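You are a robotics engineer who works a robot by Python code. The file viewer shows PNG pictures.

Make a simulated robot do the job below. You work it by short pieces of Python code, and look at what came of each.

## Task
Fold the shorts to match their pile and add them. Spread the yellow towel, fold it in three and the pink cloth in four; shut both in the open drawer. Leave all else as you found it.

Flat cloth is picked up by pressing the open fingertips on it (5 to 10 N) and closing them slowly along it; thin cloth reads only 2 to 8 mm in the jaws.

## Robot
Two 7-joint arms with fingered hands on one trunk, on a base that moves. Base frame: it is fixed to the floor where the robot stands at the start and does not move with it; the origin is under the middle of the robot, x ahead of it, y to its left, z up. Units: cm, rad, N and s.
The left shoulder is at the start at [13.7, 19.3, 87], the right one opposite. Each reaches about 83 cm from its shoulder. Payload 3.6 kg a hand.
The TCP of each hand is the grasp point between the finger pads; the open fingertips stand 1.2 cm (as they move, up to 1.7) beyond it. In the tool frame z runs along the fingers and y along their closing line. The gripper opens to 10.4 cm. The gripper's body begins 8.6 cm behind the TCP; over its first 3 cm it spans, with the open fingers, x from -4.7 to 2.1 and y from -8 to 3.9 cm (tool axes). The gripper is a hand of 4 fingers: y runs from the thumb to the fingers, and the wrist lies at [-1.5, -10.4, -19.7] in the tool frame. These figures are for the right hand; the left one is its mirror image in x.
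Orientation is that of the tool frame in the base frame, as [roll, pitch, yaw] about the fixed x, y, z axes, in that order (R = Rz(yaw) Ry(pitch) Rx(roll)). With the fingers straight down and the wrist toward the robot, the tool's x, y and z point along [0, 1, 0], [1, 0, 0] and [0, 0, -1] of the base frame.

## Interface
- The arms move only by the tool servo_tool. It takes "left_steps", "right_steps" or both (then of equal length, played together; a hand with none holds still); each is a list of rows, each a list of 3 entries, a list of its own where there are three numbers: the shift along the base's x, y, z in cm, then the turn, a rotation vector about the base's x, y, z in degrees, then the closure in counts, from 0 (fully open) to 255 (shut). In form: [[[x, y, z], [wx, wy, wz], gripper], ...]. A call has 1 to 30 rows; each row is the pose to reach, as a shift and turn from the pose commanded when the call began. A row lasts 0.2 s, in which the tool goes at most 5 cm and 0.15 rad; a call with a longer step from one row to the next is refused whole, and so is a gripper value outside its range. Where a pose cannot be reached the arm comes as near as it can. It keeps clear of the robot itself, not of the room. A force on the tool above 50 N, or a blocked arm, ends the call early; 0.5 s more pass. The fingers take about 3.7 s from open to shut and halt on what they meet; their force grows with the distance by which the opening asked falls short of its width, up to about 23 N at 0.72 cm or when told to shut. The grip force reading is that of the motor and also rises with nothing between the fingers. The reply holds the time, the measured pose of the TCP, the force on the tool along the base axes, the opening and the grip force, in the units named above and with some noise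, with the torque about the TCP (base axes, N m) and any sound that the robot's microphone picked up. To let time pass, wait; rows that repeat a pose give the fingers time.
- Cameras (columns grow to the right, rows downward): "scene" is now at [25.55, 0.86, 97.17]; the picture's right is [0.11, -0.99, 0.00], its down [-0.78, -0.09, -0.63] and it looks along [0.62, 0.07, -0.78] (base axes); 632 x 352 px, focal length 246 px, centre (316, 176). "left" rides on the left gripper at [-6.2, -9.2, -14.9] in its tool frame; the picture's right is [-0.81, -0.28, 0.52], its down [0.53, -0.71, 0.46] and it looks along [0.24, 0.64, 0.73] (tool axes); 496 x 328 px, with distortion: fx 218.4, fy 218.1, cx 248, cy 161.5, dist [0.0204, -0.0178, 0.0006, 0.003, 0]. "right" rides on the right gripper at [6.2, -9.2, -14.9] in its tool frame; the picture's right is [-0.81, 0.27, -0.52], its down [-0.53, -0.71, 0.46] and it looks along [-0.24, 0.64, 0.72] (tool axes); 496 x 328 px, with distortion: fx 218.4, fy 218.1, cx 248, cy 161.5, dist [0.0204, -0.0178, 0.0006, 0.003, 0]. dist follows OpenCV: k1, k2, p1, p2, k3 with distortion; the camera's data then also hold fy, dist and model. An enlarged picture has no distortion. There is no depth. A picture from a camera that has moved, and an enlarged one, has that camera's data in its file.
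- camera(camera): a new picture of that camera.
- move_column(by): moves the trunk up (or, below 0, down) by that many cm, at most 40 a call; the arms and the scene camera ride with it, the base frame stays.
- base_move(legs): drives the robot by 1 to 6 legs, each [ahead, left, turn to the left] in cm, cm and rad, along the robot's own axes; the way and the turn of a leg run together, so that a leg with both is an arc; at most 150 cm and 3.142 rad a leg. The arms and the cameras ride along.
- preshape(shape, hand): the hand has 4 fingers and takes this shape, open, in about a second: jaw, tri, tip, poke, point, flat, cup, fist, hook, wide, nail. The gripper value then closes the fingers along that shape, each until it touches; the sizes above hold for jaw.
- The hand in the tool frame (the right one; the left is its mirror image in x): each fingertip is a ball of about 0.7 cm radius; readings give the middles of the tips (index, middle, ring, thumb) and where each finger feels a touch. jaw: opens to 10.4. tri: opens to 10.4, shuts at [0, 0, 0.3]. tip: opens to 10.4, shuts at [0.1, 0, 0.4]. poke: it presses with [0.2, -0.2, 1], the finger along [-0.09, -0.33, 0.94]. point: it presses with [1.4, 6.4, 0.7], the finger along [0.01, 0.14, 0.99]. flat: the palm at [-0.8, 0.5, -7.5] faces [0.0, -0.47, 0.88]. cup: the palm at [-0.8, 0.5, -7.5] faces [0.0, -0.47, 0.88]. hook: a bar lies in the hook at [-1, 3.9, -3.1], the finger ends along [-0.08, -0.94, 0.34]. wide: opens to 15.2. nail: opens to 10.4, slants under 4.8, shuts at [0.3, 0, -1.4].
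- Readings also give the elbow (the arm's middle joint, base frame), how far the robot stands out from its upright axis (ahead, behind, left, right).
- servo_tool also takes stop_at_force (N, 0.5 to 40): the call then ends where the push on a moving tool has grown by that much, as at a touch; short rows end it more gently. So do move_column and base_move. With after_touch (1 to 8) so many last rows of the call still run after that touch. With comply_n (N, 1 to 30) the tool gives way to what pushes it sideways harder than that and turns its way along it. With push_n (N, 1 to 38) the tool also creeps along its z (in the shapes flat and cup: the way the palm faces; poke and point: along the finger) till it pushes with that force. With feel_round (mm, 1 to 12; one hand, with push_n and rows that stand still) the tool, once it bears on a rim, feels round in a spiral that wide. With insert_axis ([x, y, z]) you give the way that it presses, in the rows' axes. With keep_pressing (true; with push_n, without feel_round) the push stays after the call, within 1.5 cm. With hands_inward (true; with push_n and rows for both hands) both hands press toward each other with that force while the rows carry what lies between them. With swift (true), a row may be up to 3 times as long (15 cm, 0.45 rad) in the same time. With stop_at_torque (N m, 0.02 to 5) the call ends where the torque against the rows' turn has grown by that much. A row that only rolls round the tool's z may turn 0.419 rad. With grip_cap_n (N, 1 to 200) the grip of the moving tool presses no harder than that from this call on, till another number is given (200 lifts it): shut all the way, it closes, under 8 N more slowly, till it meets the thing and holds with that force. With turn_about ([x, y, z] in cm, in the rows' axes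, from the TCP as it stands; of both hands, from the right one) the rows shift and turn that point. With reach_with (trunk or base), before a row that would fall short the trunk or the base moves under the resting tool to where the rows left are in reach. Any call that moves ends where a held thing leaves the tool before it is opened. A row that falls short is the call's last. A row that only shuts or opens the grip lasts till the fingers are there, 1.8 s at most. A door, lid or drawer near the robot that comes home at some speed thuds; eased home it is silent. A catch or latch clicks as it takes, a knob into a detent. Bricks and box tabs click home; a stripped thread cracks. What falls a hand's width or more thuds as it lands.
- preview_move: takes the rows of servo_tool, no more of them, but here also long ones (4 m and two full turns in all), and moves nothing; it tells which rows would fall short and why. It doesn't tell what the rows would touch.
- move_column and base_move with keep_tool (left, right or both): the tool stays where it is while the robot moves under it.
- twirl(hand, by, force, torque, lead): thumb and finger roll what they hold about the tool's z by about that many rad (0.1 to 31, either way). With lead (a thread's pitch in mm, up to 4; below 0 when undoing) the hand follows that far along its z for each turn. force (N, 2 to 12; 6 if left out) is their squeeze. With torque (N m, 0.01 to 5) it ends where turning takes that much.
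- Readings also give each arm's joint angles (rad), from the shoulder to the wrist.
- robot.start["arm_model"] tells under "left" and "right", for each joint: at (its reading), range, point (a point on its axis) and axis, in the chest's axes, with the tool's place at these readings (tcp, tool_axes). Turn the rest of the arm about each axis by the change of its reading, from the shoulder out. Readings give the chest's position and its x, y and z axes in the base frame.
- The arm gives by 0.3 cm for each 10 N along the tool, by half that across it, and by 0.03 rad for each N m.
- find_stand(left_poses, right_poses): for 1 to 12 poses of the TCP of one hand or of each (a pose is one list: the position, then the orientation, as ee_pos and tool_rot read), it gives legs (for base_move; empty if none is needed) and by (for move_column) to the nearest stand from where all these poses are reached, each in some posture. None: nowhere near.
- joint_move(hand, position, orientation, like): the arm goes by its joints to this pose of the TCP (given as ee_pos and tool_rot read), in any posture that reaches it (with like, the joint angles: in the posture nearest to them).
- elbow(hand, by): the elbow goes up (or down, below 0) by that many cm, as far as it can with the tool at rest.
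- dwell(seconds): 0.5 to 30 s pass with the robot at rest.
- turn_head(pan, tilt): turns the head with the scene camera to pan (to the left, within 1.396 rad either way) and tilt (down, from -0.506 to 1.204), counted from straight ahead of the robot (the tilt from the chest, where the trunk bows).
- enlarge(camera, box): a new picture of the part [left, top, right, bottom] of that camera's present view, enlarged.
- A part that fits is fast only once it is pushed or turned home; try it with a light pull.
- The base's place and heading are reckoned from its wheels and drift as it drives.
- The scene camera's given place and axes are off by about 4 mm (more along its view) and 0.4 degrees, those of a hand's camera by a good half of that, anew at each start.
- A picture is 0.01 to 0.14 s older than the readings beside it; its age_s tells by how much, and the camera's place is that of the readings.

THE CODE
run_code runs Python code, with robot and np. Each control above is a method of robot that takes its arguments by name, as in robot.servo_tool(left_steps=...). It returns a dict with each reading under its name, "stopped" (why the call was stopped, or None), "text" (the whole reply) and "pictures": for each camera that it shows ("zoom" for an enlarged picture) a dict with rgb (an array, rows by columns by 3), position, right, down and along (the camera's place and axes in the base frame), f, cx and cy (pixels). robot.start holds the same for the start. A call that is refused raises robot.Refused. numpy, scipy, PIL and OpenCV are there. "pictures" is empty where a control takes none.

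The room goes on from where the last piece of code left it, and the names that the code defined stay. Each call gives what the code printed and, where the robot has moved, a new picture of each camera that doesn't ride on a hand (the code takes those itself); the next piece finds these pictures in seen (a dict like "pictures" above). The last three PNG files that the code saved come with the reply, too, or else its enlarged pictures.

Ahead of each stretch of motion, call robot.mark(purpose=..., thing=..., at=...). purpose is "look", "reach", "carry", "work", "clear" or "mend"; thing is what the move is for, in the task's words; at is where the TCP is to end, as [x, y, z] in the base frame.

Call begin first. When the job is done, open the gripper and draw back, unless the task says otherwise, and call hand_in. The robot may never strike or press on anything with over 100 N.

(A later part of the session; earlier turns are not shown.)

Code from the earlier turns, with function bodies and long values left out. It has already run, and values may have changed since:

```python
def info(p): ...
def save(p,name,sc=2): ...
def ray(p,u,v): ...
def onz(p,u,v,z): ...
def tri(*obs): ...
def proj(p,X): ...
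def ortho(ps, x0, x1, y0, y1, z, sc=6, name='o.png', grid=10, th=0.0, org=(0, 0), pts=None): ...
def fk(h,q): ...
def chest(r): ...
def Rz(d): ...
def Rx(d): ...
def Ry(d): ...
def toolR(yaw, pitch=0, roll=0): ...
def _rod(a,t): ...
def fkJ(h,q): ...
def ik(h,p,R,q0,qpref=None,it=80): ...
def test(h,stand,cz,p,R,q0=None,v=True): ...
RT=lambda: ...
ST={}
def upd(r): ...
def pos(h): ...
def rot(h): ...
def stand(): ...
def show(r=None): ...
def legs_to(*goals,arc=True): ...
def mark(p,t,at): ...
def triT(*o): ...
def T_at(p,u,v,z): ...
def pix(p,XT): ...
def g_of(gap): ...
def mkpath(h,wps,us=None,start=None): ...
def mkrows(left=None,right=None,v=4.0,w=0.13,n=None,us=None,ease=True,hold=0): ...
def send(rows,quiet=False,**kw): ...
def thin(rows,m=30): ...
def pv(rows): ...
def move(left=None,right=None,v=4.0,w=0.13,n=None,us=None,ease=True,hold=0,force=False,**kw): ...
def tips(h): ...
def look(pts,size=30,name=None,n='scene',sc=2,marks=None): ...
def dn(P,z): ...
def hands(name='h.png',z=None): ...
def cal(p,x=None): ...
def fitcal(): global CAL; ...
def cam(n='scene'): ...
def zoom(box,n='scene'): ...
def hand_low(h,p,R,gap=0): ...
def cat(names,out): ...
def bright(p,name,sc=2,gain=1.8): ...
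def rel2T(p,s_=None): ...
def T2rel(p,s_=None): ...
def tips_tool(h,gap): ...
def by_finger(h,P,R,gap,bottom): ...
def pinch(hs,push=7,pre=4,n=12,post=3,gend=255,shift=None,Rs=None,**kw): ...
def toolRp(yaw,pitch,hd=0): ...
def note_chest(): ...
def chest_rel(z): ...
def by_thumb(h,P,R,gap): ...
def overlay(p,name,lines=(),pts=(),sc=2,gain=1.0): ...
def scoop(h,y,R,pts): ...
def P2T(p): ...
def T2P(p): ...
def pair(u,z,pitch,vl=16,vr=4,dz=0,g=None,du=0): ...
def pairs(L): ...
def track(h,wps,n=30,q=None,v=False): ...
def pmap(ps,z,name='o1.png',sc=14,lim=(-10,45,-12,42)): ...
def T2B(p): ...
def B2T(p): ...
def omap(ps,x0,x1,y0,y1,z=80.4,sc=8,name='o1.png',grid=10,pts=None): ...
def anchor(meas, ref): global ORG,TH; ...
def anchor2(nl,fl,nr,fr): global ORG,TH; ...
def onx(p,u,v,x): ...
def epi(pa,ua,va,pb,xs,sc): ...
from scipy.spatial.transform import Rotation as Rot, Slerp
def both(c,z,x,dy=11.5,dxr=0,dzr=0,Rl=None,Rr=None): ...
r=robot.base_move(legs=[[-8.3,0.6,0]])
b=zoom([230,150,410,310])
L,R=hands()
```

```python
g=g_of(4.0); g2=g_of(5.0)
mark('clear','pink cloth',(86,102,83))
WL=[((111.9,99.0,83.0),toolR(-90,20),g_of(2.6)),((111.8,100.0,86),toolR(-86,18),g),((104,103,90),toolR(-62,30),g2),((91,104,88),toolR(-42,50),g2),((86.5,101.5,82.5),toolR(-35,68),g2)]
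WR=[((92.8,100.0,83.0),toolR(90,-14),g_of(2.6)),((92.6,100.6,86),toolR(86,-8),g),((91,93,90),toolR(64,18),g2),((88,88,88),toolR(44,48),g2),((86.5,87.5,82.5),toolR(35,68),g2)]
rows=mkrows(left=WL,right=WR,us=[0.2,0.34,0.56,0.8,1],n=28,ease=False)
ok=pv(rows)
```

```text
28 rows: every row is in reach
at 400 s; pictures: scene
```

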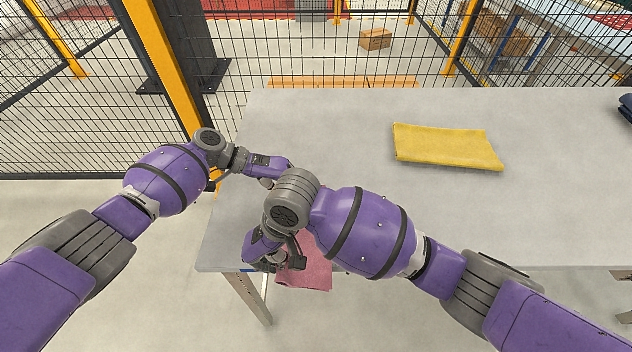

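```python
r=send(rows)
p=cam('scene')
b=zoom([225,175,385,320]); save(b,'z2.png',sc=2)
omap([b],83,125,72,112,z=80.7,sc=18,grid=5)
L,R=hands()
```

```text
stopped: None | t 406.1
left T [ 86.4 101.5  82.5] F [0.2 0.9 0. ] gap 4.93 grip 0.0 elb [ 46. 112.  96.] q [-0.29  0.05  0.14  1.74  2.43 -1.06 -2.38]
right T [86.4 87.5 82.5] F [-0.2  0.9 -0.4] gap 4.9 grip 0.0 elb [52. 57. 97.] q [-0.09  0.51 -0.64  1.76  0.27  0.78 -0.18]
stand [57.4 90.1  0. ] chest z 123.15
  > left joints allow a turn about the tool's z of: [4.887, -0.349]
  > right joints allow a turn about the tool's z of: [0.524, -1.745]
at 406 s; pictures: scene, z2.png, o1.png, h.png
```

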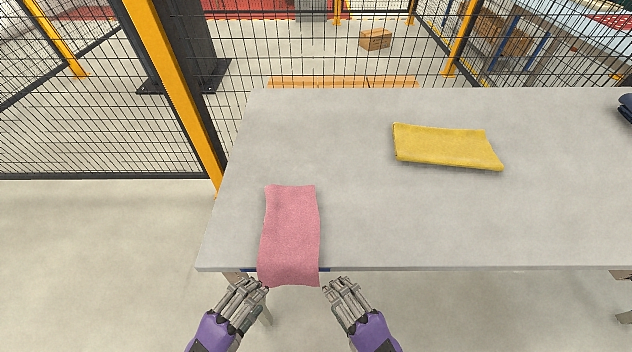

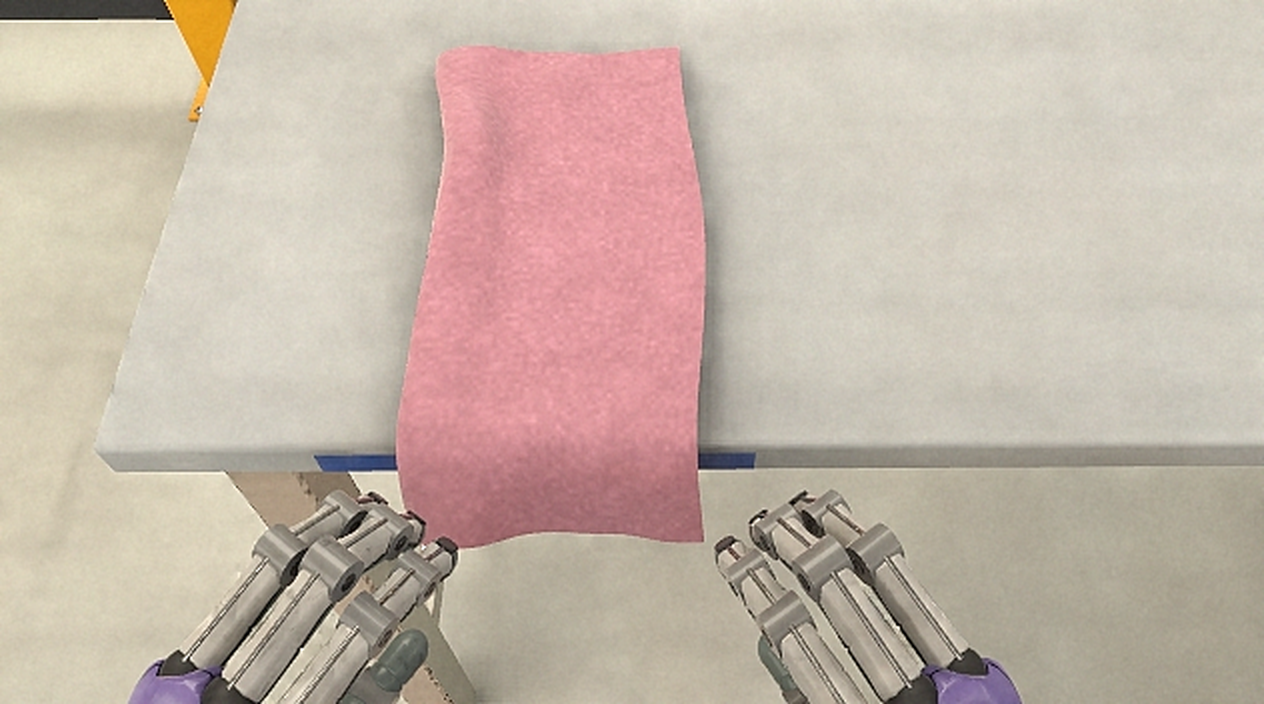

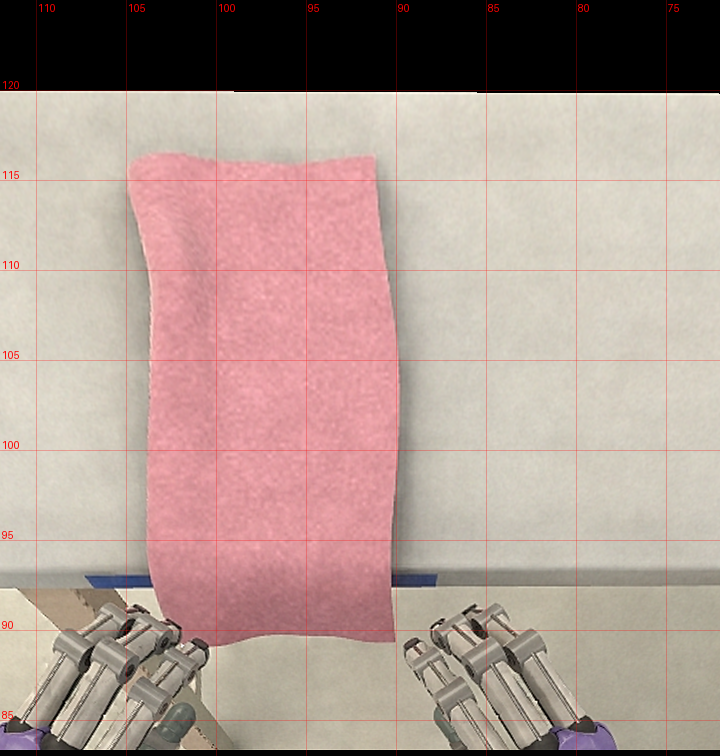

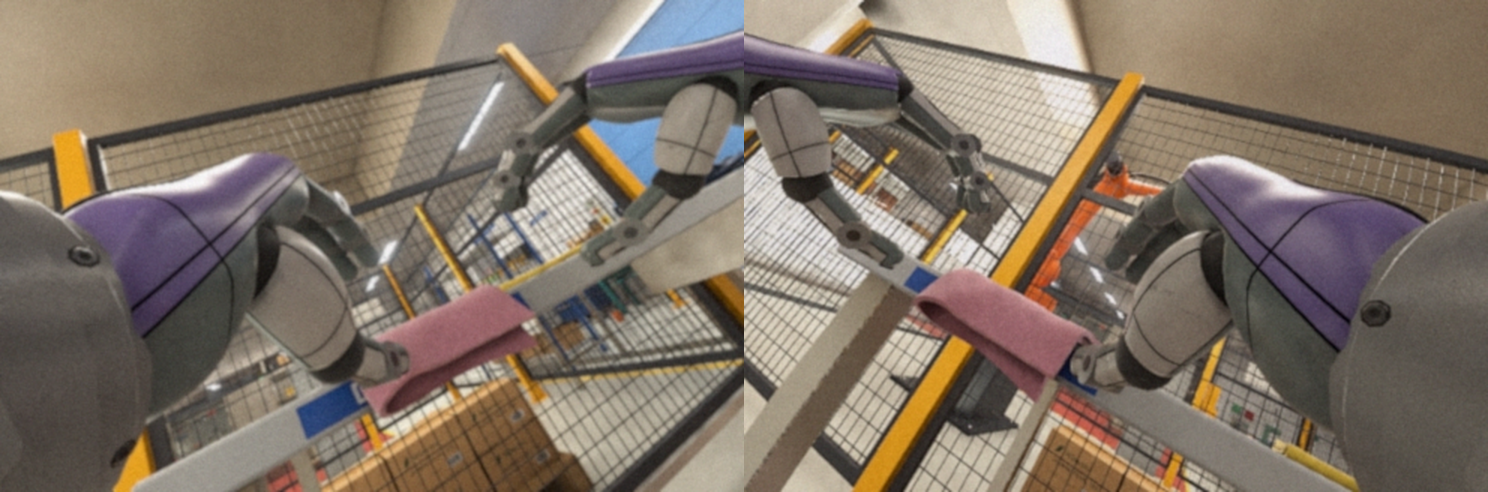

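```python
a=zoom([230,175,370,290],'left'); save(a,'z1.png',sc=2)
d=zoom([100,165,245,280],'right'); save(d,'z2.png',sc=2)
```

```text
at 406 s; pictures: z1.png, z2.png
```

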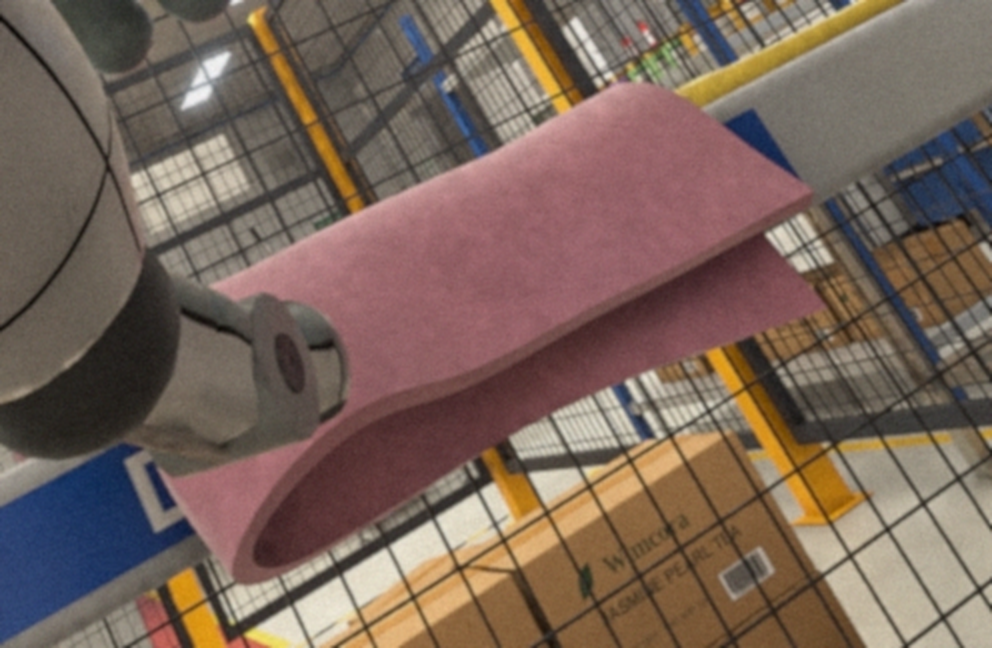

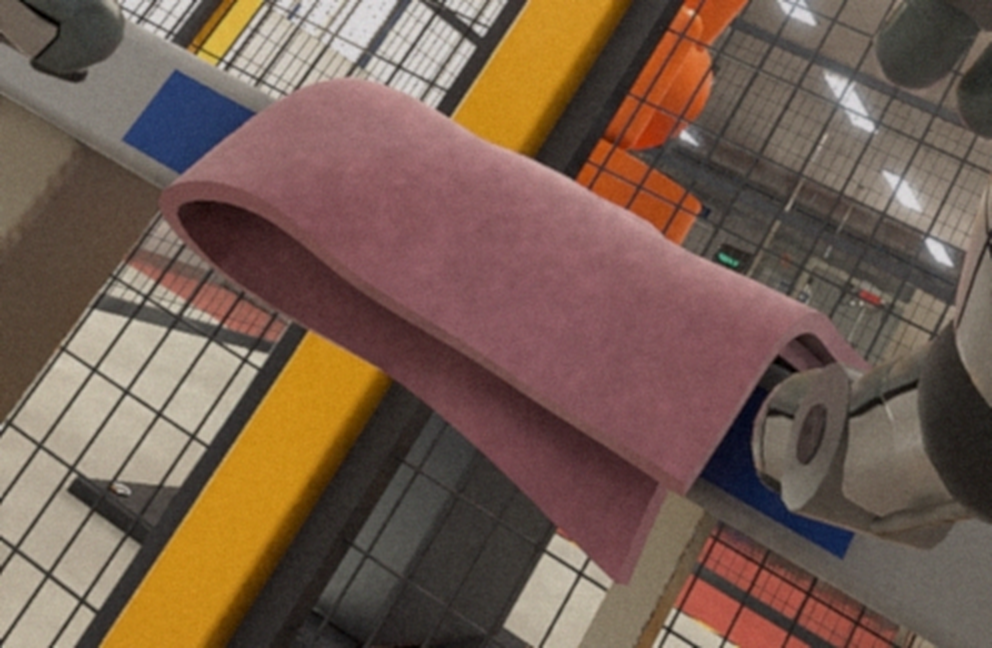

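```python
print('top R',triT((a,810/2,190/2),(d,682/2,488/2),(b,704/2,542/2)))
print('low R',triT((a,824/2,308/2),(d,620/2,583/2)))
print('crease',triT((a,236/2,570/2),(d,163/2,205/2)))
for y in (93,97,100):
    pass
def ony(p,u,v,y):
    A=onx(p,u,v,88.); B=onx(p,u,v,92.); t=(y-A[1])/(B[1]-A[1]); return A+(B-A)*t
for x in (90.5,91.5,92.5):
    print(x,[onx(a,u/2,v/2,x).round(1).tolist() for u,v in [(300,560),(400,500),(550,410),(700,350)]],[onx(d,u/2,v/2,x).round(1).tolist() for u,v in [(230,280),(310,330),(420,400),(520,490)]])
print(T_at(b,800/2,450/2,80),T_at(b,800/2,467/2,77))
```

```text
top R (array([90.4, 90. , 77.5]), [0.29, 0.27, 0.07])
low R (array([91.5, 90.5, 75.6]), [0.21, 0.21])
crease (array([ 90.9, 103.1,  77. ]), [0.12, 0.12])
90.5 [[90.5, 102.1, 76.8], [90.5, 100.2, 76.8], [90.5, 97.1, 76.8], [90.5, 93.9, 76.4]] [[90.5, 100.3, 76.4], [90.5, 98.1, 76.4], [90.5, 95.3, 76.3], [90.5, 92.6, 75.9]]
91.5 [[91.5, 101.9, 76.7], [91.5, 99.9, 76.7], [91.5, 96.7, 76.7], [91.5, 93.4, 76.3]] [[91.5, 101.1, 76.3], [91.5, 98.8, 76.2], [91.5, 95.8, 76.2], [91.5, 93.1, 75.8]]
92.5 [[92.5, 101.8, 76.6], [92.5, 99.6, 76.6], [92.5, 96.2, 76.6], [92.5, 92.8, 76.1]] [[92.5, 101.9, 76.1], [92.5, 99.5, 76.1], [92.5, 96.4, 76.0], [92.5, 93.6, 75.6]]
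[93.5 85.7 80. ] [93.8 85.4 77. ]
at 406 s; pictures: none, as the robot has not moved
```

```python
RL=toolR(-33,78); RR=toolR(33,78)
S=[(88.0,74.6,5.6),(92.8,74.5,6.3),(92.6,75.9,5.3),(91.8,77.3,4.0),(91.5,78.5,2.8)]
WL=scoop('left',100.5,RL,S); WR=scoop('right',93.2,RR,[(x,z-(0.4 if i<2 else 0.1),g_+(0.4 if i==1 else 0)) for i,(x,z,g_) in enumerate(S)])
for w in WL+WR: print(w[0].round(1),w[2])
rows=mkrows(left=WL,right=WR,us=[0.3,0.55,0.7,0.85,1],n=22)
pv(rows)
FL=[((93,100.6,84),toolR(-33,58),255),((102.5,100.8,91),toolR(-33,25,-8),255),((112,101,82.6),toolR(-30,-12,-18),255)]
FR=[((93,93.3,84),toolR(33,58),255),((102.5,93.5,91),toolR(33,25,8),255),((112,93.7,82.6),toolR(30,-12,18),255)]
rows2=mkrows(left=[WL[-1]]+FL,right=[WR[-1]]+FR,n=28); pv(rows2)
for h,F in (('left',FL),('right',FR)):
    sx=-1 if h=='left' else 1
    for f in F: print(h,'cam',(np.array(f[0])+f[1]@np.array([6.2*sx,-9.2,-14.9])).round(1),'wrist',(np.array(f[0])+f[1]@np.array([-1.5*sx,-10.4,-19.7])).round(1))
print(track('left',[(np.array(f[0]),f[1]) for f in [WL[-1]]+FL],v=True) if False else '')
print([j['range'] for j in robot.start['arm_model']['left']['joints']] if 'joints' in robot.start['arm_model']['left'] else robot.start['arm_model']['left'].keys())
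```

```text
[ 88.4 100.2  78.2] 117
[ 93.3 100.2  78.4] 100
[ 93.  100.2  79.3] 125
[ 92.1 100.3  80.1] 157
[ 91.7 100.4  80.7] 186
[88.4 93.5 77.8] 117
[93.3 93.5 78.2] 90
[93.  93.5 79.2] 125
[92.1 93.4 80. ] 157
[91.7 93.3 80.6] 186
22 rows: every row is in reach
28 rows: every row is in reach
left cam [ 74.9 104.9  84.1] wrist [ 75.2 114.   85.6]
left cam [ 87.8 105.5 101.3] wrist [ 90.1 113.9 104.1]
left cam [106.5 102.7 100.2] wrist [110.2 110.7 102.6]
right cam [74.9 89.  84.1] wrist [75.2 79.9 85.6]
right cam [ 87.8  88.8 101.3] wrist [ 90.1  80.4 104.1]
right cam [106.5  92.  100.2] wrist [110.2  84.  102.6]

dict_keys(['at', 'range', 'point', 'axis', 'slides', 'tcp', 'tool_axes'])
at 406 s; pictures: scene
```

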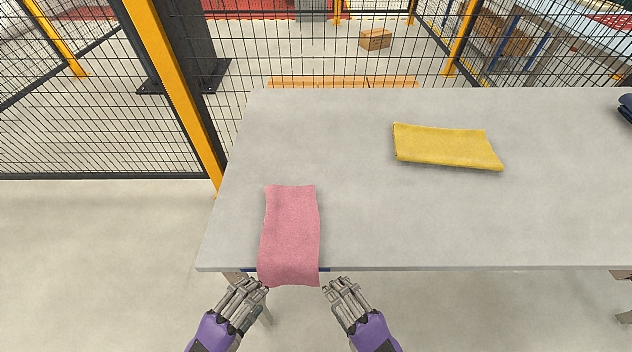

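```python
mark('reach','pink cloth',WL[-1][0])
r=send(rows)
L,R=hands()
b=zoom([225,215,385,330]); save(b,'z2.png',sc=2)
```

```text
stopped: None | t 411.0
left T [ 91.7 100.3  80.7] F [ 0.1  0.9 -0.1] gap 3.11 grip 4.2 elb [ 52. 109.  93.] q [-0.04 -0.02  0.15  1.43  2.48 -1.24 -2.5 ]
right T [91.7 93.4 80.6] F [-0.1  1.  -0.4] gap 3.15 grip 7.9 elb [57. 65. 92.] q [ 0.15  0.25 -0.72  1.37  0.19  1.   -0.16]
stand [57.4 90.1  0. ] chest z 123.17
  > left joints allow a turn about the tool's z of: [1.222, -0.175]
  > right joints allow a turn about the tool's z of: [0.524, -4.189]
at 412 s; pictures: scene, h.png, z2.png
```

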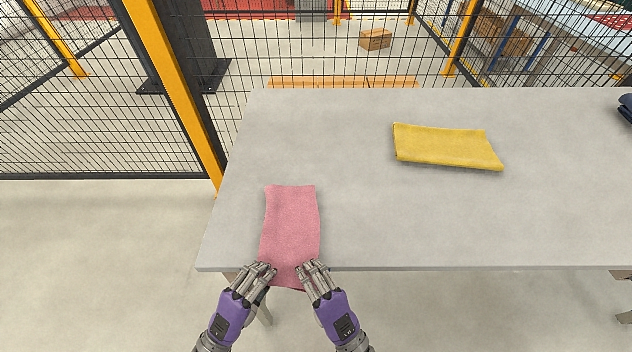

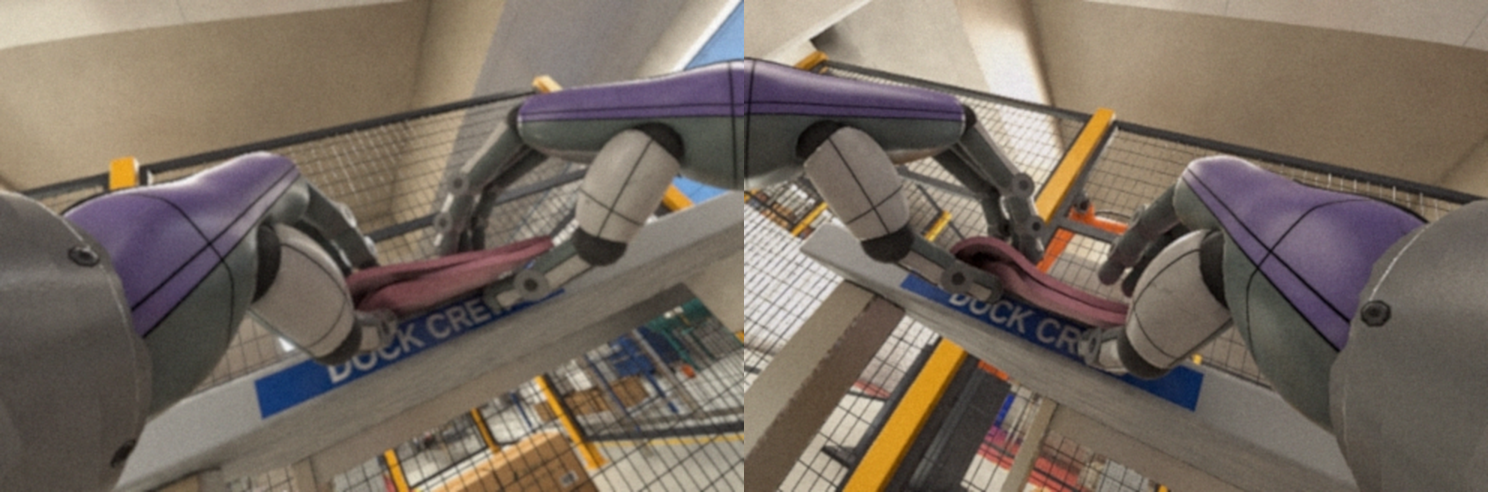

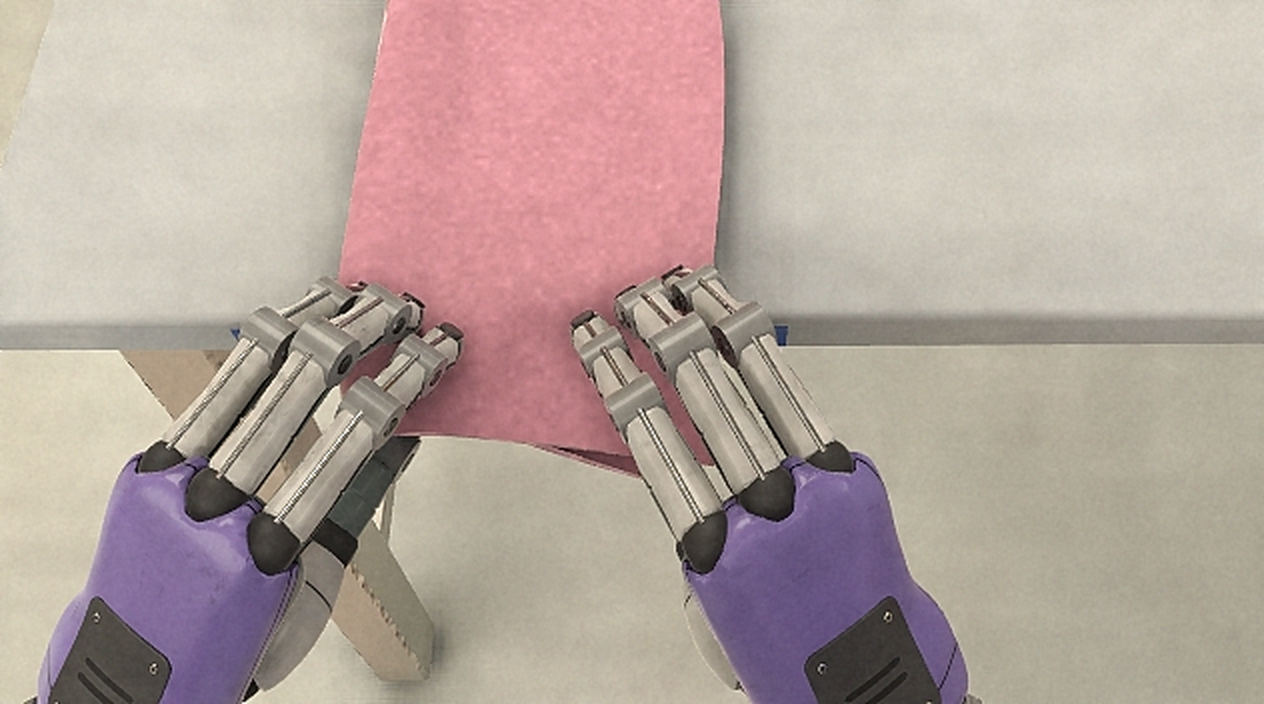

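```python
r=move(left=[((91.7,100.35,81.1),RL,g_of(1.4)),((91.8,100.4,81.2),RL,255)],right=[((91.7,93.3,81.1),RR,g_of(1.4)),((91.8,93.3,81.2),RR,255)],n=7,ease=False,hold=3)
print(ST['left_fingertips'],ST['right_fingertips'])
L,R=hands()
b=zoom([225,215,385,330]); save(b,'z2.png',sc=2)
```

```text
10 rows: every row is in reach
stopped: None | t 414.8
left T [ 91.8 100.5  81.2] F [-0.2  0.8 -0.1] gap 0.73 grip 23.0 elb [ 52. 109.  93.] q [-0.05 -0.02  0.15  1.45  2.48 -1.23 -2.49]
right T [91.8 93.3 81.3] F [-0.2  1.  -0.5] gap 0.59 grip 23.3 elb [57. 65. 92.] q [ 0.14  0.26 -0.71  1.4   0.2   0.98 -0.16]
stand [57.4 90.1  0. ] chest z 123.17
  > left_mean force: [-0.32, 0.64, -0.13]
  > right_mean force: [-0.38, 1.13, -0.52]
  > left joints allow a turn about the tool's z of: [1.222, -0.175]
  > right joints allow a turn about the tool's z of: [0.524, -4.189]
[[-0.6, 1.12, 0.35], [1.16, 1.1, 0.31], [2.86, 0.65, 0.02], [-0.04, -0.67, 0.11]] [[0.56, 1.03, 0.44], [-1.07, 0.98, 0.29], [-2.78, 0.55, 0.07], [0.09, -0.7, 0.2]]
at 415 s; pictures: scene, h.png, z2.png
```

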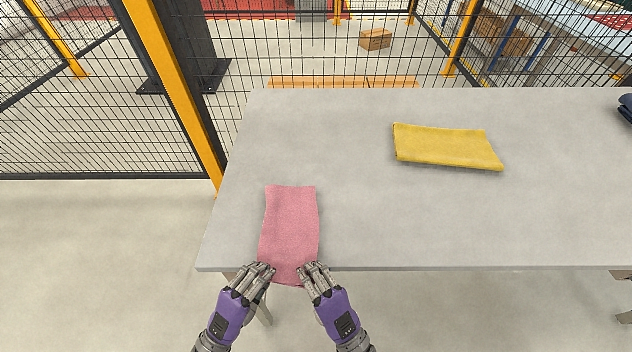

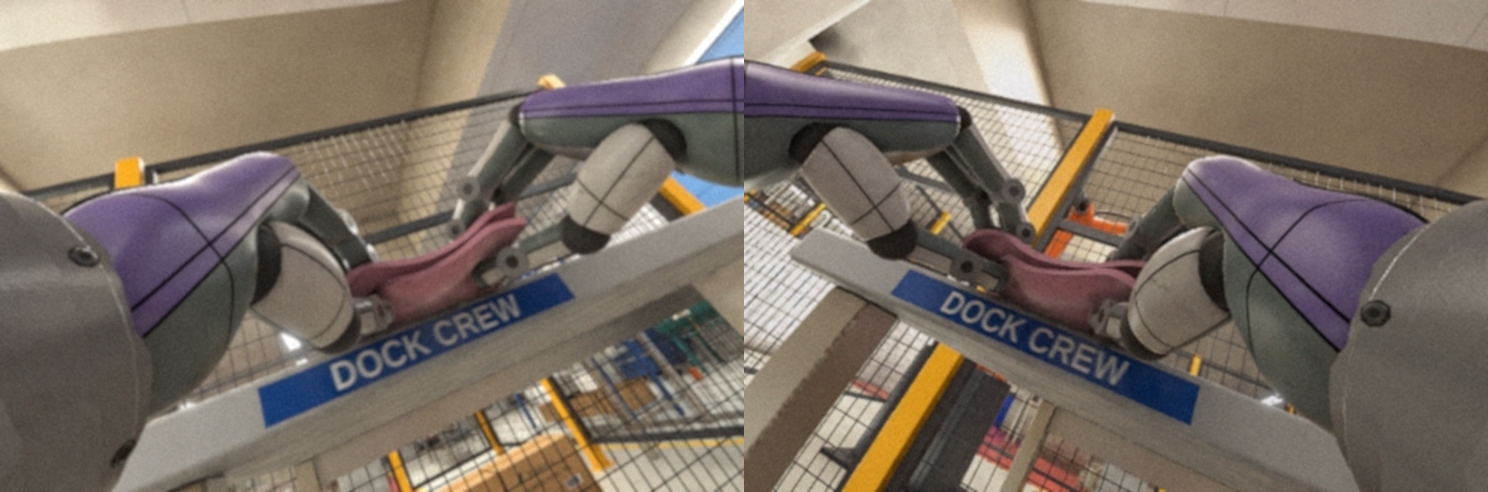

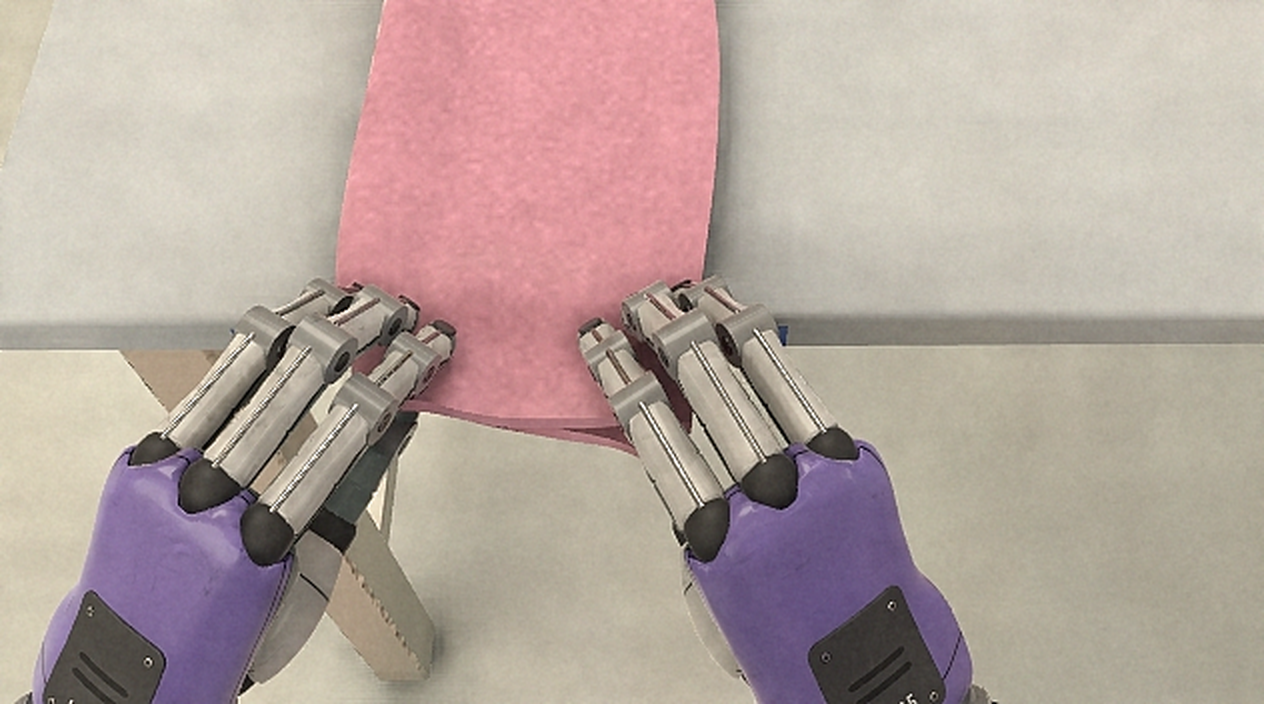

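```python
def RY(a): return Rot.from_euler('y',a,degrees=True).as_matrix()
pth=[(93.0,0.05,83.8,20),(97.2,0.25,87.8,42),(101.5,0.4,90.6,62),(106.3,0.6,87.3,82),(110.8,0.75,83.1,98)]
FL=[(np.array([x,100.4+dy,z]),RY(a)@RL,255) for x,dy,z,a in pth]
FR=[(np.array([x,93.3+dy,z]),RY(a)@RR,255) for x,dy,z,a in pth]
rows=mkrows(left=FL,right=FR,n=24); pv(rows)
print(FL[-1][1].round(2), hand_low('left',FL[-1][0],FL[-1][1]))
print(robot.start['arm_model']['left']['range'])
for f in FL: test('left',(57.4,90.1,0),123.1,f[0],f[1],ST['left_joint angles'])
```

```text
24 rows: every row is in reach
[[-0.08  0.94 -0.32]
 [ 0.84 -0.11 -0.53]
 [-0.54 -0.31 -0.78]] [82.4 82.2 80.7 95.9 98.  89.8 93.4 86.1 89.8 87. ]
[[-1.15192, 2.96706], [-0.40143, 2.56563], [-2.56563, 2.56563], [0.03491, 2.51327], [-2.86234, 2.86234], [-2.00713, 2.00713], [-3.00197, 3.00197]]
left [ 93. 100.  84.] err 0.2 q [-0.07 -0.35  0.45  1.87  1.78 -1.13 -1.76] marg 0.05 j2 elb [-6. 10. 95.] wr [17. 23. 84.]
left [ 97. 101.  88.] err 0.1 q [-0.02  0.64 -0.27  2.18  0.37 -0.18  0.45] marg 0.33 j4 elb [-2. 37. 98.] wr [23. 24. 95.]
left [102. 101.  91.] err 0.3 q [ 1.67  1.15 -1.99  2.21  2.77  0.55 -0.89] marg 0.09 j5 elb [ 20.  47. 117.] wr [ 31.  24. 103.]
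left [106. 101.  87.] err 0.5 q [ 2.17  0.77 -2.54  1.87  2.8   0.23 -0.27] marg 0.03 j3 elb [ 29.  40. 125.] wr [ 41.  24. 103.]
left [111. 101.  83.] err 0.0 q [ 0.96  0.52 -0.56  1.42  1.07 -1.17  0.51] marg 0.83 j6 elb [ 22.  33. 100.] wr [ 50.  24. 101.]
at 415 s; pictures: scene
```

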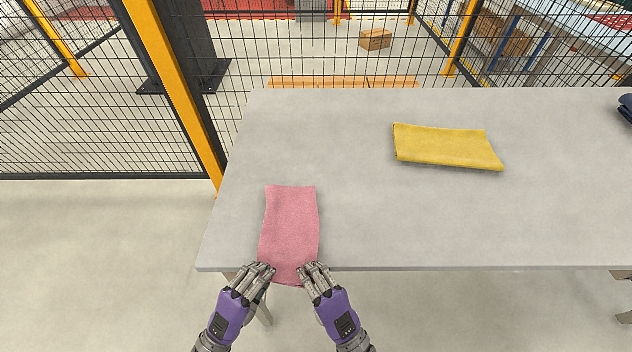

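```python
def blend(A,B,u): return Slerp([0,1],Rot.from_matrix([A,B]))(u).as_matrix()
EL=toolR(-10,-16,-20); ER=toolR(10,-16,20)
pth=[(93.0,0.05,83.8,20),(97.2,0.25,87.8,42),(101.5,0.4,90.6,62),(106.3,0.6,87.5,82),(110.6,0.75,83.8,98)]
def Rm(R0,E,a):
    D=E@(RY(98)@R0).T
    return Rot.from_rotvec(Rot.from_matrix(D).as_rotvec()*(a/98)**2).as_matrix()@RY(a)@R0
FL=[(np.array([x,100.4+dy,z]),Rm(RL,EL,a),255) for x,dy,z,a in pth]
FR=[(np.array([x,93.3+dy,z]),Rm(RR,ER,a),255) for x,dy,z,a in pth]
print(hand_low('left',FL[-1][0],FL[-1][1]))
print((FL[-1][0]+EL@np.array([-6.2,-9.2,-14.9])).round(1),(FR[-1][0]+ER@np.array([6.2,-9.2,-14.9])).round(1))
mark('work','pink cloth',FL[-1][0])
r=move(left=FL,right=FR,n=24)
b=zoom([225,165,385,300]); save(b,'z2.png',sc=2)
L,R=hands()
```

```text
[83.  82.7 82.  99.  98.8 92.2 94.5 88.9 91.2 88.1]
[106.1 101.2 101.8] [106.1  94.  101.8]
24 rows: left hand would fall short: row 18, 19, 20, 21, 22, 23, 24 (row 18: joint 3, 5 at its end (1 is at the shoulder); short by 1.1 cm and 0.07 rad; another posture of the arm reaches the last pose; with reach_with the robot looks for a place from which the rows are in reach)
NOT SENT
at 415 s; pictures: scene, z2.png, h.png
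```

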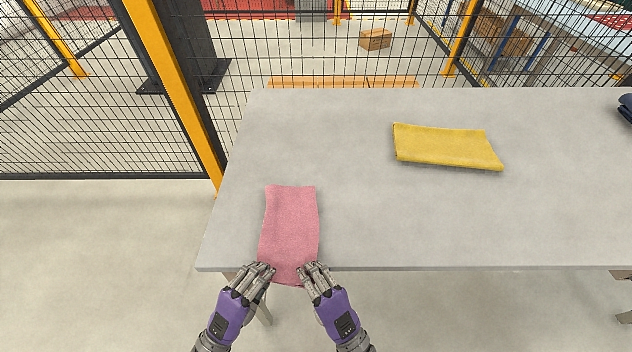

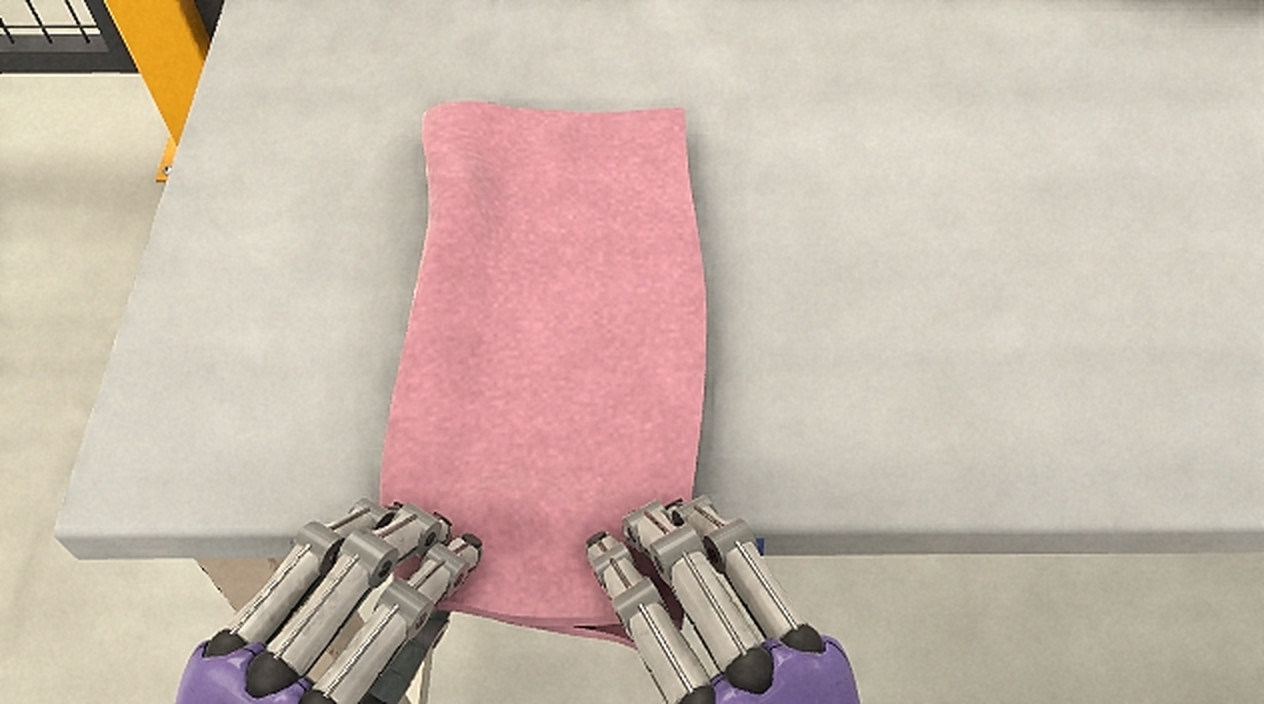

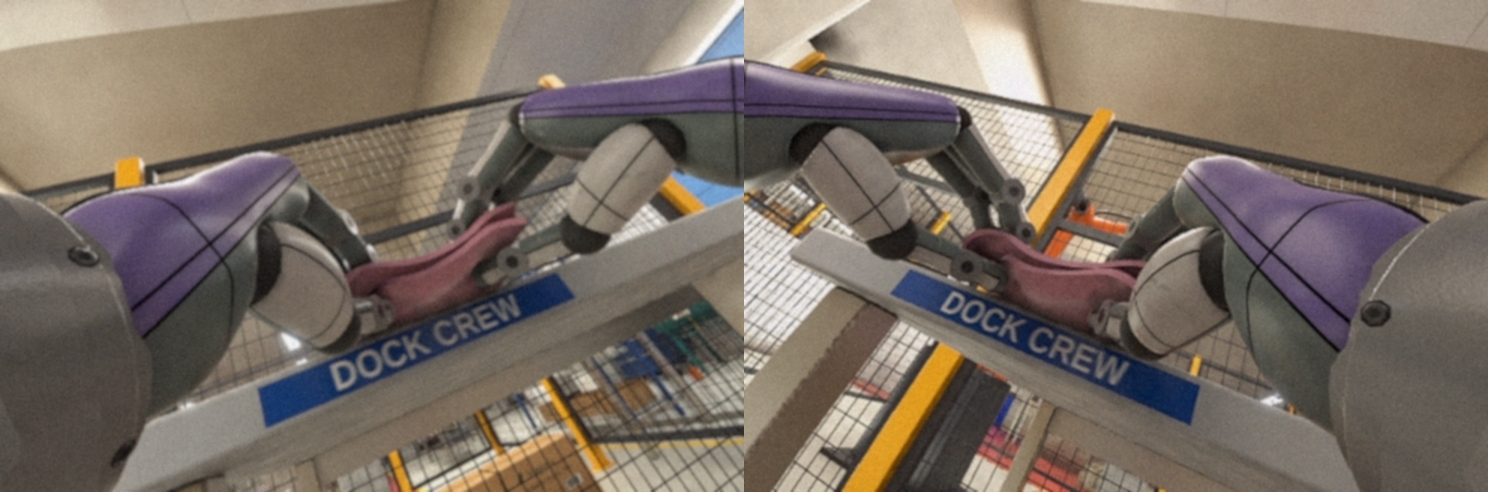

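```python
def Rm(R0,E,a):
    D=E@(RY(98)@R0).T
    return Rot.from_rotvec(Rot.from_matrix(D).as_rotvec()*max(0,(a-62)/36)**2).as_matrix()@RY(a)@R0
FL=[(np.array([x,100.4+dy,z]),Rm(RL,EL,a),255) for x,dy,z,a in pth]
FR=[(np.array([x,93.3+dy,z]),Rm(RR,ER,a),255) for x,dy,z,a in pth]
rows=mkrows(left=FL,right=FR,n=24); ok=pv(rows)
r=robot.preview_move(**rows) if isinstance(rows,dict) else None
print(r['text'] if r else rows.__class__)
```

```text
24 rows: left hand would fall short: row 19, 20, 21, 22, 23, 24 (row 19: joint 3, 5 at its end (1 is at the shoulder); short by 0.6 cm and 0.052 rad; another posture of the arm reaches the last pose; with reach_with the robot looks for a place from which the rows are in reach)
left hand would fall short: row 19, 20, 21, 22, 23, 24 (row 19: joint 3, 5 at its end (1 is at the shoulder); short by 0.6 cm and 0.052 rad; another posture of the arm reaches the last pose; with reach_with the robot looks for a place from which the rows are in reach)
left fingertips at the last pose, as now bent (base frame): [[75.9, 123.3, 83.4], [75.6, 124.9, 82.8], [74.8, 126.5, 82.7], [74.2, 123.6, 83.9]]
right fingertips at the last pose, as now bent (base frame): [[77.5, 118.2, 83.3], [78.2, 116.6, 82.9], [78.5, 114.9, 82.6], [76.3, 116.9, 83.8]]
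at 415 s; pictures: scene
```

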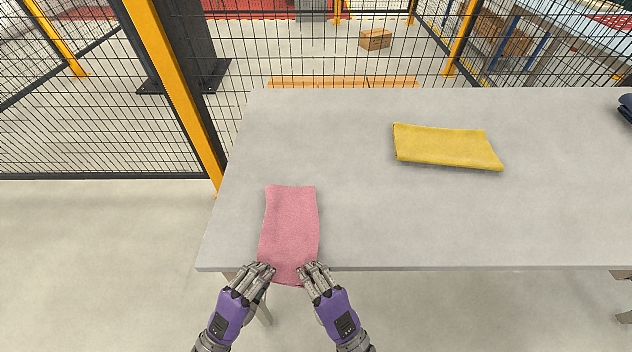

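```python
res={}
for extra in (8,15,22):
    prof=[0.7,1,0.8,0.3,0]
    def Rm(R0,E,a,e):
        D=E@(RY(98)@R0).T
        return Rot.from_rotvec(Rot.from_matrix(D).as_rotvec()*max(0,(a-62)/36)**2).as_matrix()@RY(a)@Rot.from_euler('z',e,degrees=True).as_matrix()@R0
    FL=[(np.array([x,100.4+dy,z]),Rm(RL,EL,a,-extra*k),255) for (x,dy,z,a),k in zip(pth,prof)]
    FR=[(np.array([x,93.3+dy,z]),Rm(RR,ER,a,0),255) for (x,dy,z,a),k in zip(pth,prof)]
    rows=mkrows(left=FL,right=FR,n=26); print(extra,end=' '); res[extra]=(pv(rows),rows)
for yw in (-33,-42):
    FL=[(np.array([x,100.4+dy,z]),R_,255) for (x,dy,z,a),R_ in zip(pth,[toolR(yw,58),toolR(yw,40,-5),toolR(yw,20,-10),toolR(-28,0,-16),EL])]
    rows=mkrows(left=FL,right=FR,n=26); print(yw,end=' '); res[yw]=(pv(rows),rows)
```

```text
8 26 rows: left hand would fall short: row 22, 23, 24, 25, 26 (row 22: joint 3, 5 at its end (1 is at the shoulder); short by 1.2 cm and 0.087 rad; another posture of the arm reaches the last pose; with reach_with the robot looks for a place from which the rows are in reach)
15 26 rows: left hand would fall short: row 22, 23, 24, 25, 26 (row 22: joint 3, 5 at its end (1 is at the shoulder); short by 0.5 cm and 0.052 rad; another posture of the arm reaches the last pose; with reach_with the robot looks for a place from which the rows are in reach)
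22 26 rows: left hand would fall short: row 23, 24, 25, 26 (row 23: joint 3, 5 at its end (1 is at the shoulder); short by 1.1 cm and 0.087 rad; another posture of the arm reaches the last pose; with reach_with the robot looks for a place from which the rows are in reach)
-33 26 rows: left hand would fall short: row 17, 18, 19, 20, 21, 22, 23, 24, 25, 26 (row 17: joint 3, 5 at its end (1 is at the shoulder); short by 0.5 cm and 0.052 rad; another posture of the arm reaches the last pose; with reach_with the robot looks for a place from which the rows are in reach)
-42 26 rows: left hand would fall short: row 19, 20, 21, 22, 23, 24, 25, 26 (row 19: joint 3, 5 at its end (1 is at the shoulder); short by 1.0 cm and 0.105 rad; another posture of the arm reaches the last pose; with reach_with the robot looks for a place from which the rows are in reach)
at 415 s; pictures: scene
```

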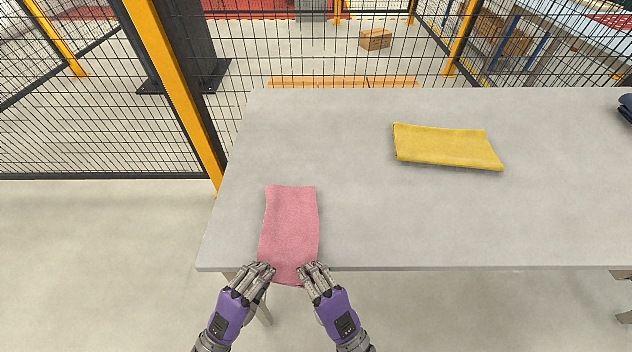

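```python
import itertools,time
good=[]
t0=time.time()
for pits in ([58,40,20,0],[70,55,35,5],[45,25,10,-5],[72,65,45,10]):
  for yws in ([-45,-55,-50,-30],[-50,-65,-60,-35],[-35,-45,-55,-45]):
    for rl in (0,-15,15):
        Rs=[toolR(y,p_,r_) for y,p_,r_ in zip(yws,pits,[rl*0.6,rl,rl*0.6-5,-12])]+[EL]
        FLx=[(np.array([x,100.4+dy,z]),R_,255) for (x,dy,z,a),R_ in zip(pth,Rs)]
        rows=mkrows(left=FLx,right=FR,n=30)
        try: t=robot.preview_move(**rows)['text'].split('\n')[0]
        except Exception as e: t='ERR '+str(e)
        okk='every row' in t
        if okk: good.append((pits,yws,rl))
        print(pits,yws,rl,'OK' if okk else t[28:45]+t[t.find('('):][:45])
print(time.time()-t0)
```

```text
[58, 40, 20, 0] [-45, -55, -50, -30] 0 OK
[58, 40, 20, 0] [-45, -55, -50, -30] -15 OK
[58, 40, 20, 0] [-45, -55, -50, -30] 15 row 19, 20, 21, 2(row 19: joint 3, 5 at its end (1 is at the s
[58, 40, 20, 0] [-50, -65, -60, -35] 0 OK
[58, 40, 20, 0] [-50, -65, -60, -35] -15 OK
[58, 40, 20, 0] [-50, -65, -60, -35] 15 OK
[58, 40, 20, 0] [-35, -45, -55, -45] 0 OK
[58, 40, 20, 0] [-35, -45, -55, -45] -15 OK
[58, 40, 20, 0] [-35, -45, -55, -45] 15 row 20 (row 20: j(row 20: joint 3, 5 at its end (1 is at the s
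[70, 55, 35, 5] [-45, -55, -50, -30] 0 OK
[70, 55, 35, 5] [-45, -55, -50, -30] -15 OK
[70, 55, 35, 5] [-45, -55, -50, -30] 15 row 22, 23, 24, 2(row 22: joint 3, 5 at its end (1 is at the s
[70, 55, 35, 5] [-50, -65, -60, -35] 0 OK
[70, 55, 35, 5] [-50, -65, -60, -35] -15 OK
[70, 55, 35, 5] [-50, -65, -60, -35] 15 OK
[70, 55, 35, 5] [-35, -45, -55, -45] 0 OK
[70, 55, 35, 5] [-35, -45, -55, -45] -15 OK
[70, 55, 35, 5] [-35, -45, -55, -45] 15 OK
[45, 25, 10, -5] [-45, -55, -50, -30] 0 row 18, 19, 20, 2(row 18: joint 3, 5 at its end (1 is at the s
[45, 25, 10, -5] [-45, -55, -50, -30] -15 OK
[45, 25, 10, -5] [-45, -55, -50, -30] 15 row 16, 17, 18, 1(row 16: joint 3, 5 at its end (1 is at the s
[45, 25, 10, -5] [-50, -65, -60, -35] 0 OK
[45, 25, 10, -5] [-50, -65, -60, -35] -15 OK
[45, 25, 10, -5] [-50, -65, -60, -35] 15 row 16, 17, 18, 1(row 16: joint 3, 5 at its end (1 is at the s
[45, 25, 10, -5] [-35, -45, -55, -45] 0 row 18, 19 (row 1(row 18: joint 3, 5 at its end (1 is at the s
[45, 25, 10, -5] [-35, -45, -55, -45] -15 OK
[45, 25, 10, -5] [-35, -45, -55, -45] 15 row 16, 17, 18, 1(row 16: joint 3, 5 at its end (1 is at the s
[72, 65, 45, 10] [-45, -55, -50, -30] 0 OK
[72, 65, 45, 10] [-45, -55, -50, -30] -15 OK
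[72, 65, 45, 10] [-45, -55, -50, -30] 15 row 22, 23, 24, 2(row 22: joint 3, 5 at its end (1 is at the s
[72, 65, 45, 10] [-50, -65, -60, -35] 0 OK
[72, 65, 45, 10] [-50, -65, -60, -35] -15 OK
[72, 65, 45, 10] [-50, -65, -60, -35] 15 OK
[72, 65, 45, 10] [-35, -45, -55, -45] 0 OK
[72, 65, 45, 10] [-35, -45, -55, -45] -15 OK
[72, 65, 45, 10] [-35, -45, -55, -45] 15 OK
7.535214185714722
at 415 s; pictures: scene
```

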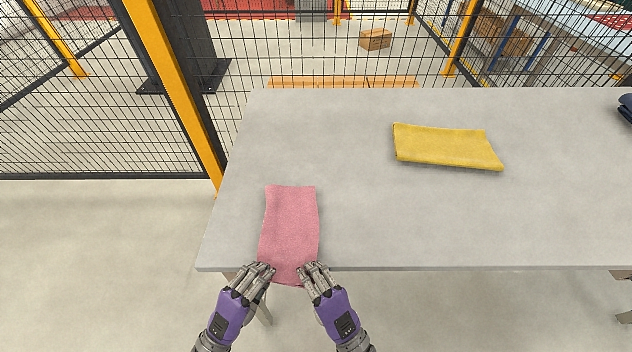

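```python
def dev(R_):
    best=None
    for a in range(-10,120,2):
        v=Rot.from_matrix(R_@(RY(a)@RL).T).magnitude()
        if best is None or v<best[0]: best=(v,a)
    return round(np.degrees(best[0])),best[1]
out=[]
for pits,yws,rl in good:
    Rs=[toolR(y,p_,r_) for y,p_,r_ in zip(yws,pits,[rl*0.6,rl,rl*0.6-5,-12])]+[EL]
    dv=[dev(R_) for R_ in Rs]
    FLx=[(np.array([x,100.4+dy,z]),R_,255) for (x,dy,z,a),R_ in zip(pth,Rs)]
    rows=mkrows(left=FLx,n=28)
    probe=mkrows(left=[(np.array([112,101,88.]),toolR(5,-25,0),255)],n=30)['left_steps'][-1]
    rows['left_steps']=rows['left_steps']+[probe]
    t=robot.preview_move(**rows)['text'].split('\n')[0]
    out.append((max(d_[0] for d_ in dv),pits,yws,rl,dv,'every row' in t))
for o in sorted(out,key=lambda o:o[0])[:14]: print(o)
```

```text
(29, [72, 65, 45, 10], [-45, -55, -50, -30], 0, [(13, 4), (24, 10), (29, 28), (27, 64), (15, 94)], True)
(33, [70, 55, 35, 5], [-45, -55, -50, -30], 0, [(13, 6), (27, 16), (33, 36), (29, 68), (15, 94)], True)
(34, [72, 65, 45, 10], [-50, -65, -60, -35], 15, [(10, 2), (22, 4), (34, 22), (31, 62), (15, 94)], True)
(37, [70, 55, 35, 5], [-45, -55, -50, -30], -15, [(21, 8), (37, 22), (35, 38), (29, 68), (15, 94)], True)
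(37, [72, 65, 45, 10], [-45, -55, -50, -30], -15, [(21, 6), (37, 14), (33, 30), (27, 64), (15, 94)], True)
(38, [72, 65, 45, 10], [-50, -65, -60, -35], 0, [(17, 4), (33, 8), (38, 26), (31, 62), (15, 94)], True)
(39, [70, 55, 35, 5], [-50, -65, -60, -35], 15, [(11, 4), (28, 10), (39, 30), (32, 68), (15, 94)], True)
(39, [72, 65, 45, 10], [-35, -45, -55, -45], 0, [(4, 4), (14, 10), (33, 26), (39, 62), (15, 94)], True)
(39, [72, 65, 45, 10], [-35, -45, -55, -45], -15, [(11, 6), (27, 14), (38, 30), (39, 62), (15, 94)], True)
(39, [72, 65, 45, 10], [-35, -45, -55, -45], 15, [(9, 4), (12, 8), (30, 24), (39, 62), (15, 94)], True)
(40, [58, 40, 20, 0], [-45, -55, -50, -30], 0, [(17, 16), (34, 28), (40, 48), (30, 74), (15, 94)], True)
(40, [58, 40, 20, 0], [-45, -55, -50, -30], -15, [(22, 18), (40, 34), (40, 52), (30, 74), (15, 94)], True)
(41, [70, 55, 35, 5], [-35, -45, -55, -45], 0, [(5, 6), (19, 18), (37, 34), (41, 66), (15, 94)], True)
(41, [70, 55, 35, 5], [-35, -45, -55, -45], -15, [(11, 8), (27, 22), (40, 38), (41, 66), (15, 94)], True)
at 415 s; pictures: scene
```

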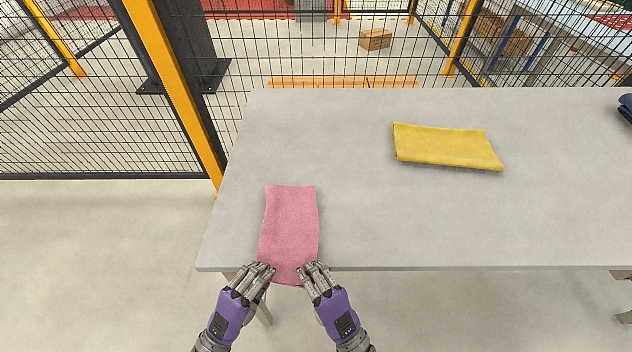

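```python
Rs=[toolR(-45,70),toolR(-55,55),toolR(-50,35,-5),toolR(-30,5,-12),EL]
FL=[(np.array([x,100.4+dy,z]),R_,255) for (x,dy,z,a),R_ in zip(pth,Rs)]
FR=[(np.array([x,93.3+dy,z]),Rm(RR,ER,a2,0),255) for (x,dy,z,a),a2 in zip(pth,(8,22,42,72,98))]
mark('work','pink cloth',FL[-1][0])
r=move(left=FL,right=FR,n=28)
b=zoom([225,165,385,300]); save(b,'z2.png',sc=2)
L,R=hands()
```

```text
28 rows: every row is in reach
stopped: None | t 420.9
left T [110.6 101.1  83.8] F [ 0.1 -0.4  0. ] gap 0.49 grip 22.8 elb [ 82. 124. 102.] q [ 1.05  0.54 -0.71  1.51  0.91 -1.26  0.55]
right T [110.6  94.   83.8] F [-0.1  1.2  0. ] gap 0.28 grip 22.7 elb [83. 69. 99.] q [ 1.04  0.11 -0.66  1.39  0.55 -1.37  0.62]
stand [57.4 90.1  0. ] chest z 123.13
  > left joints allow a turn about the tool's z of: [1.396, -1.92]
  > right joints allow a turn about the tool's z of: [1.396, -1.396]
at 421 s; pictures: scene, z2.png, h.png
```

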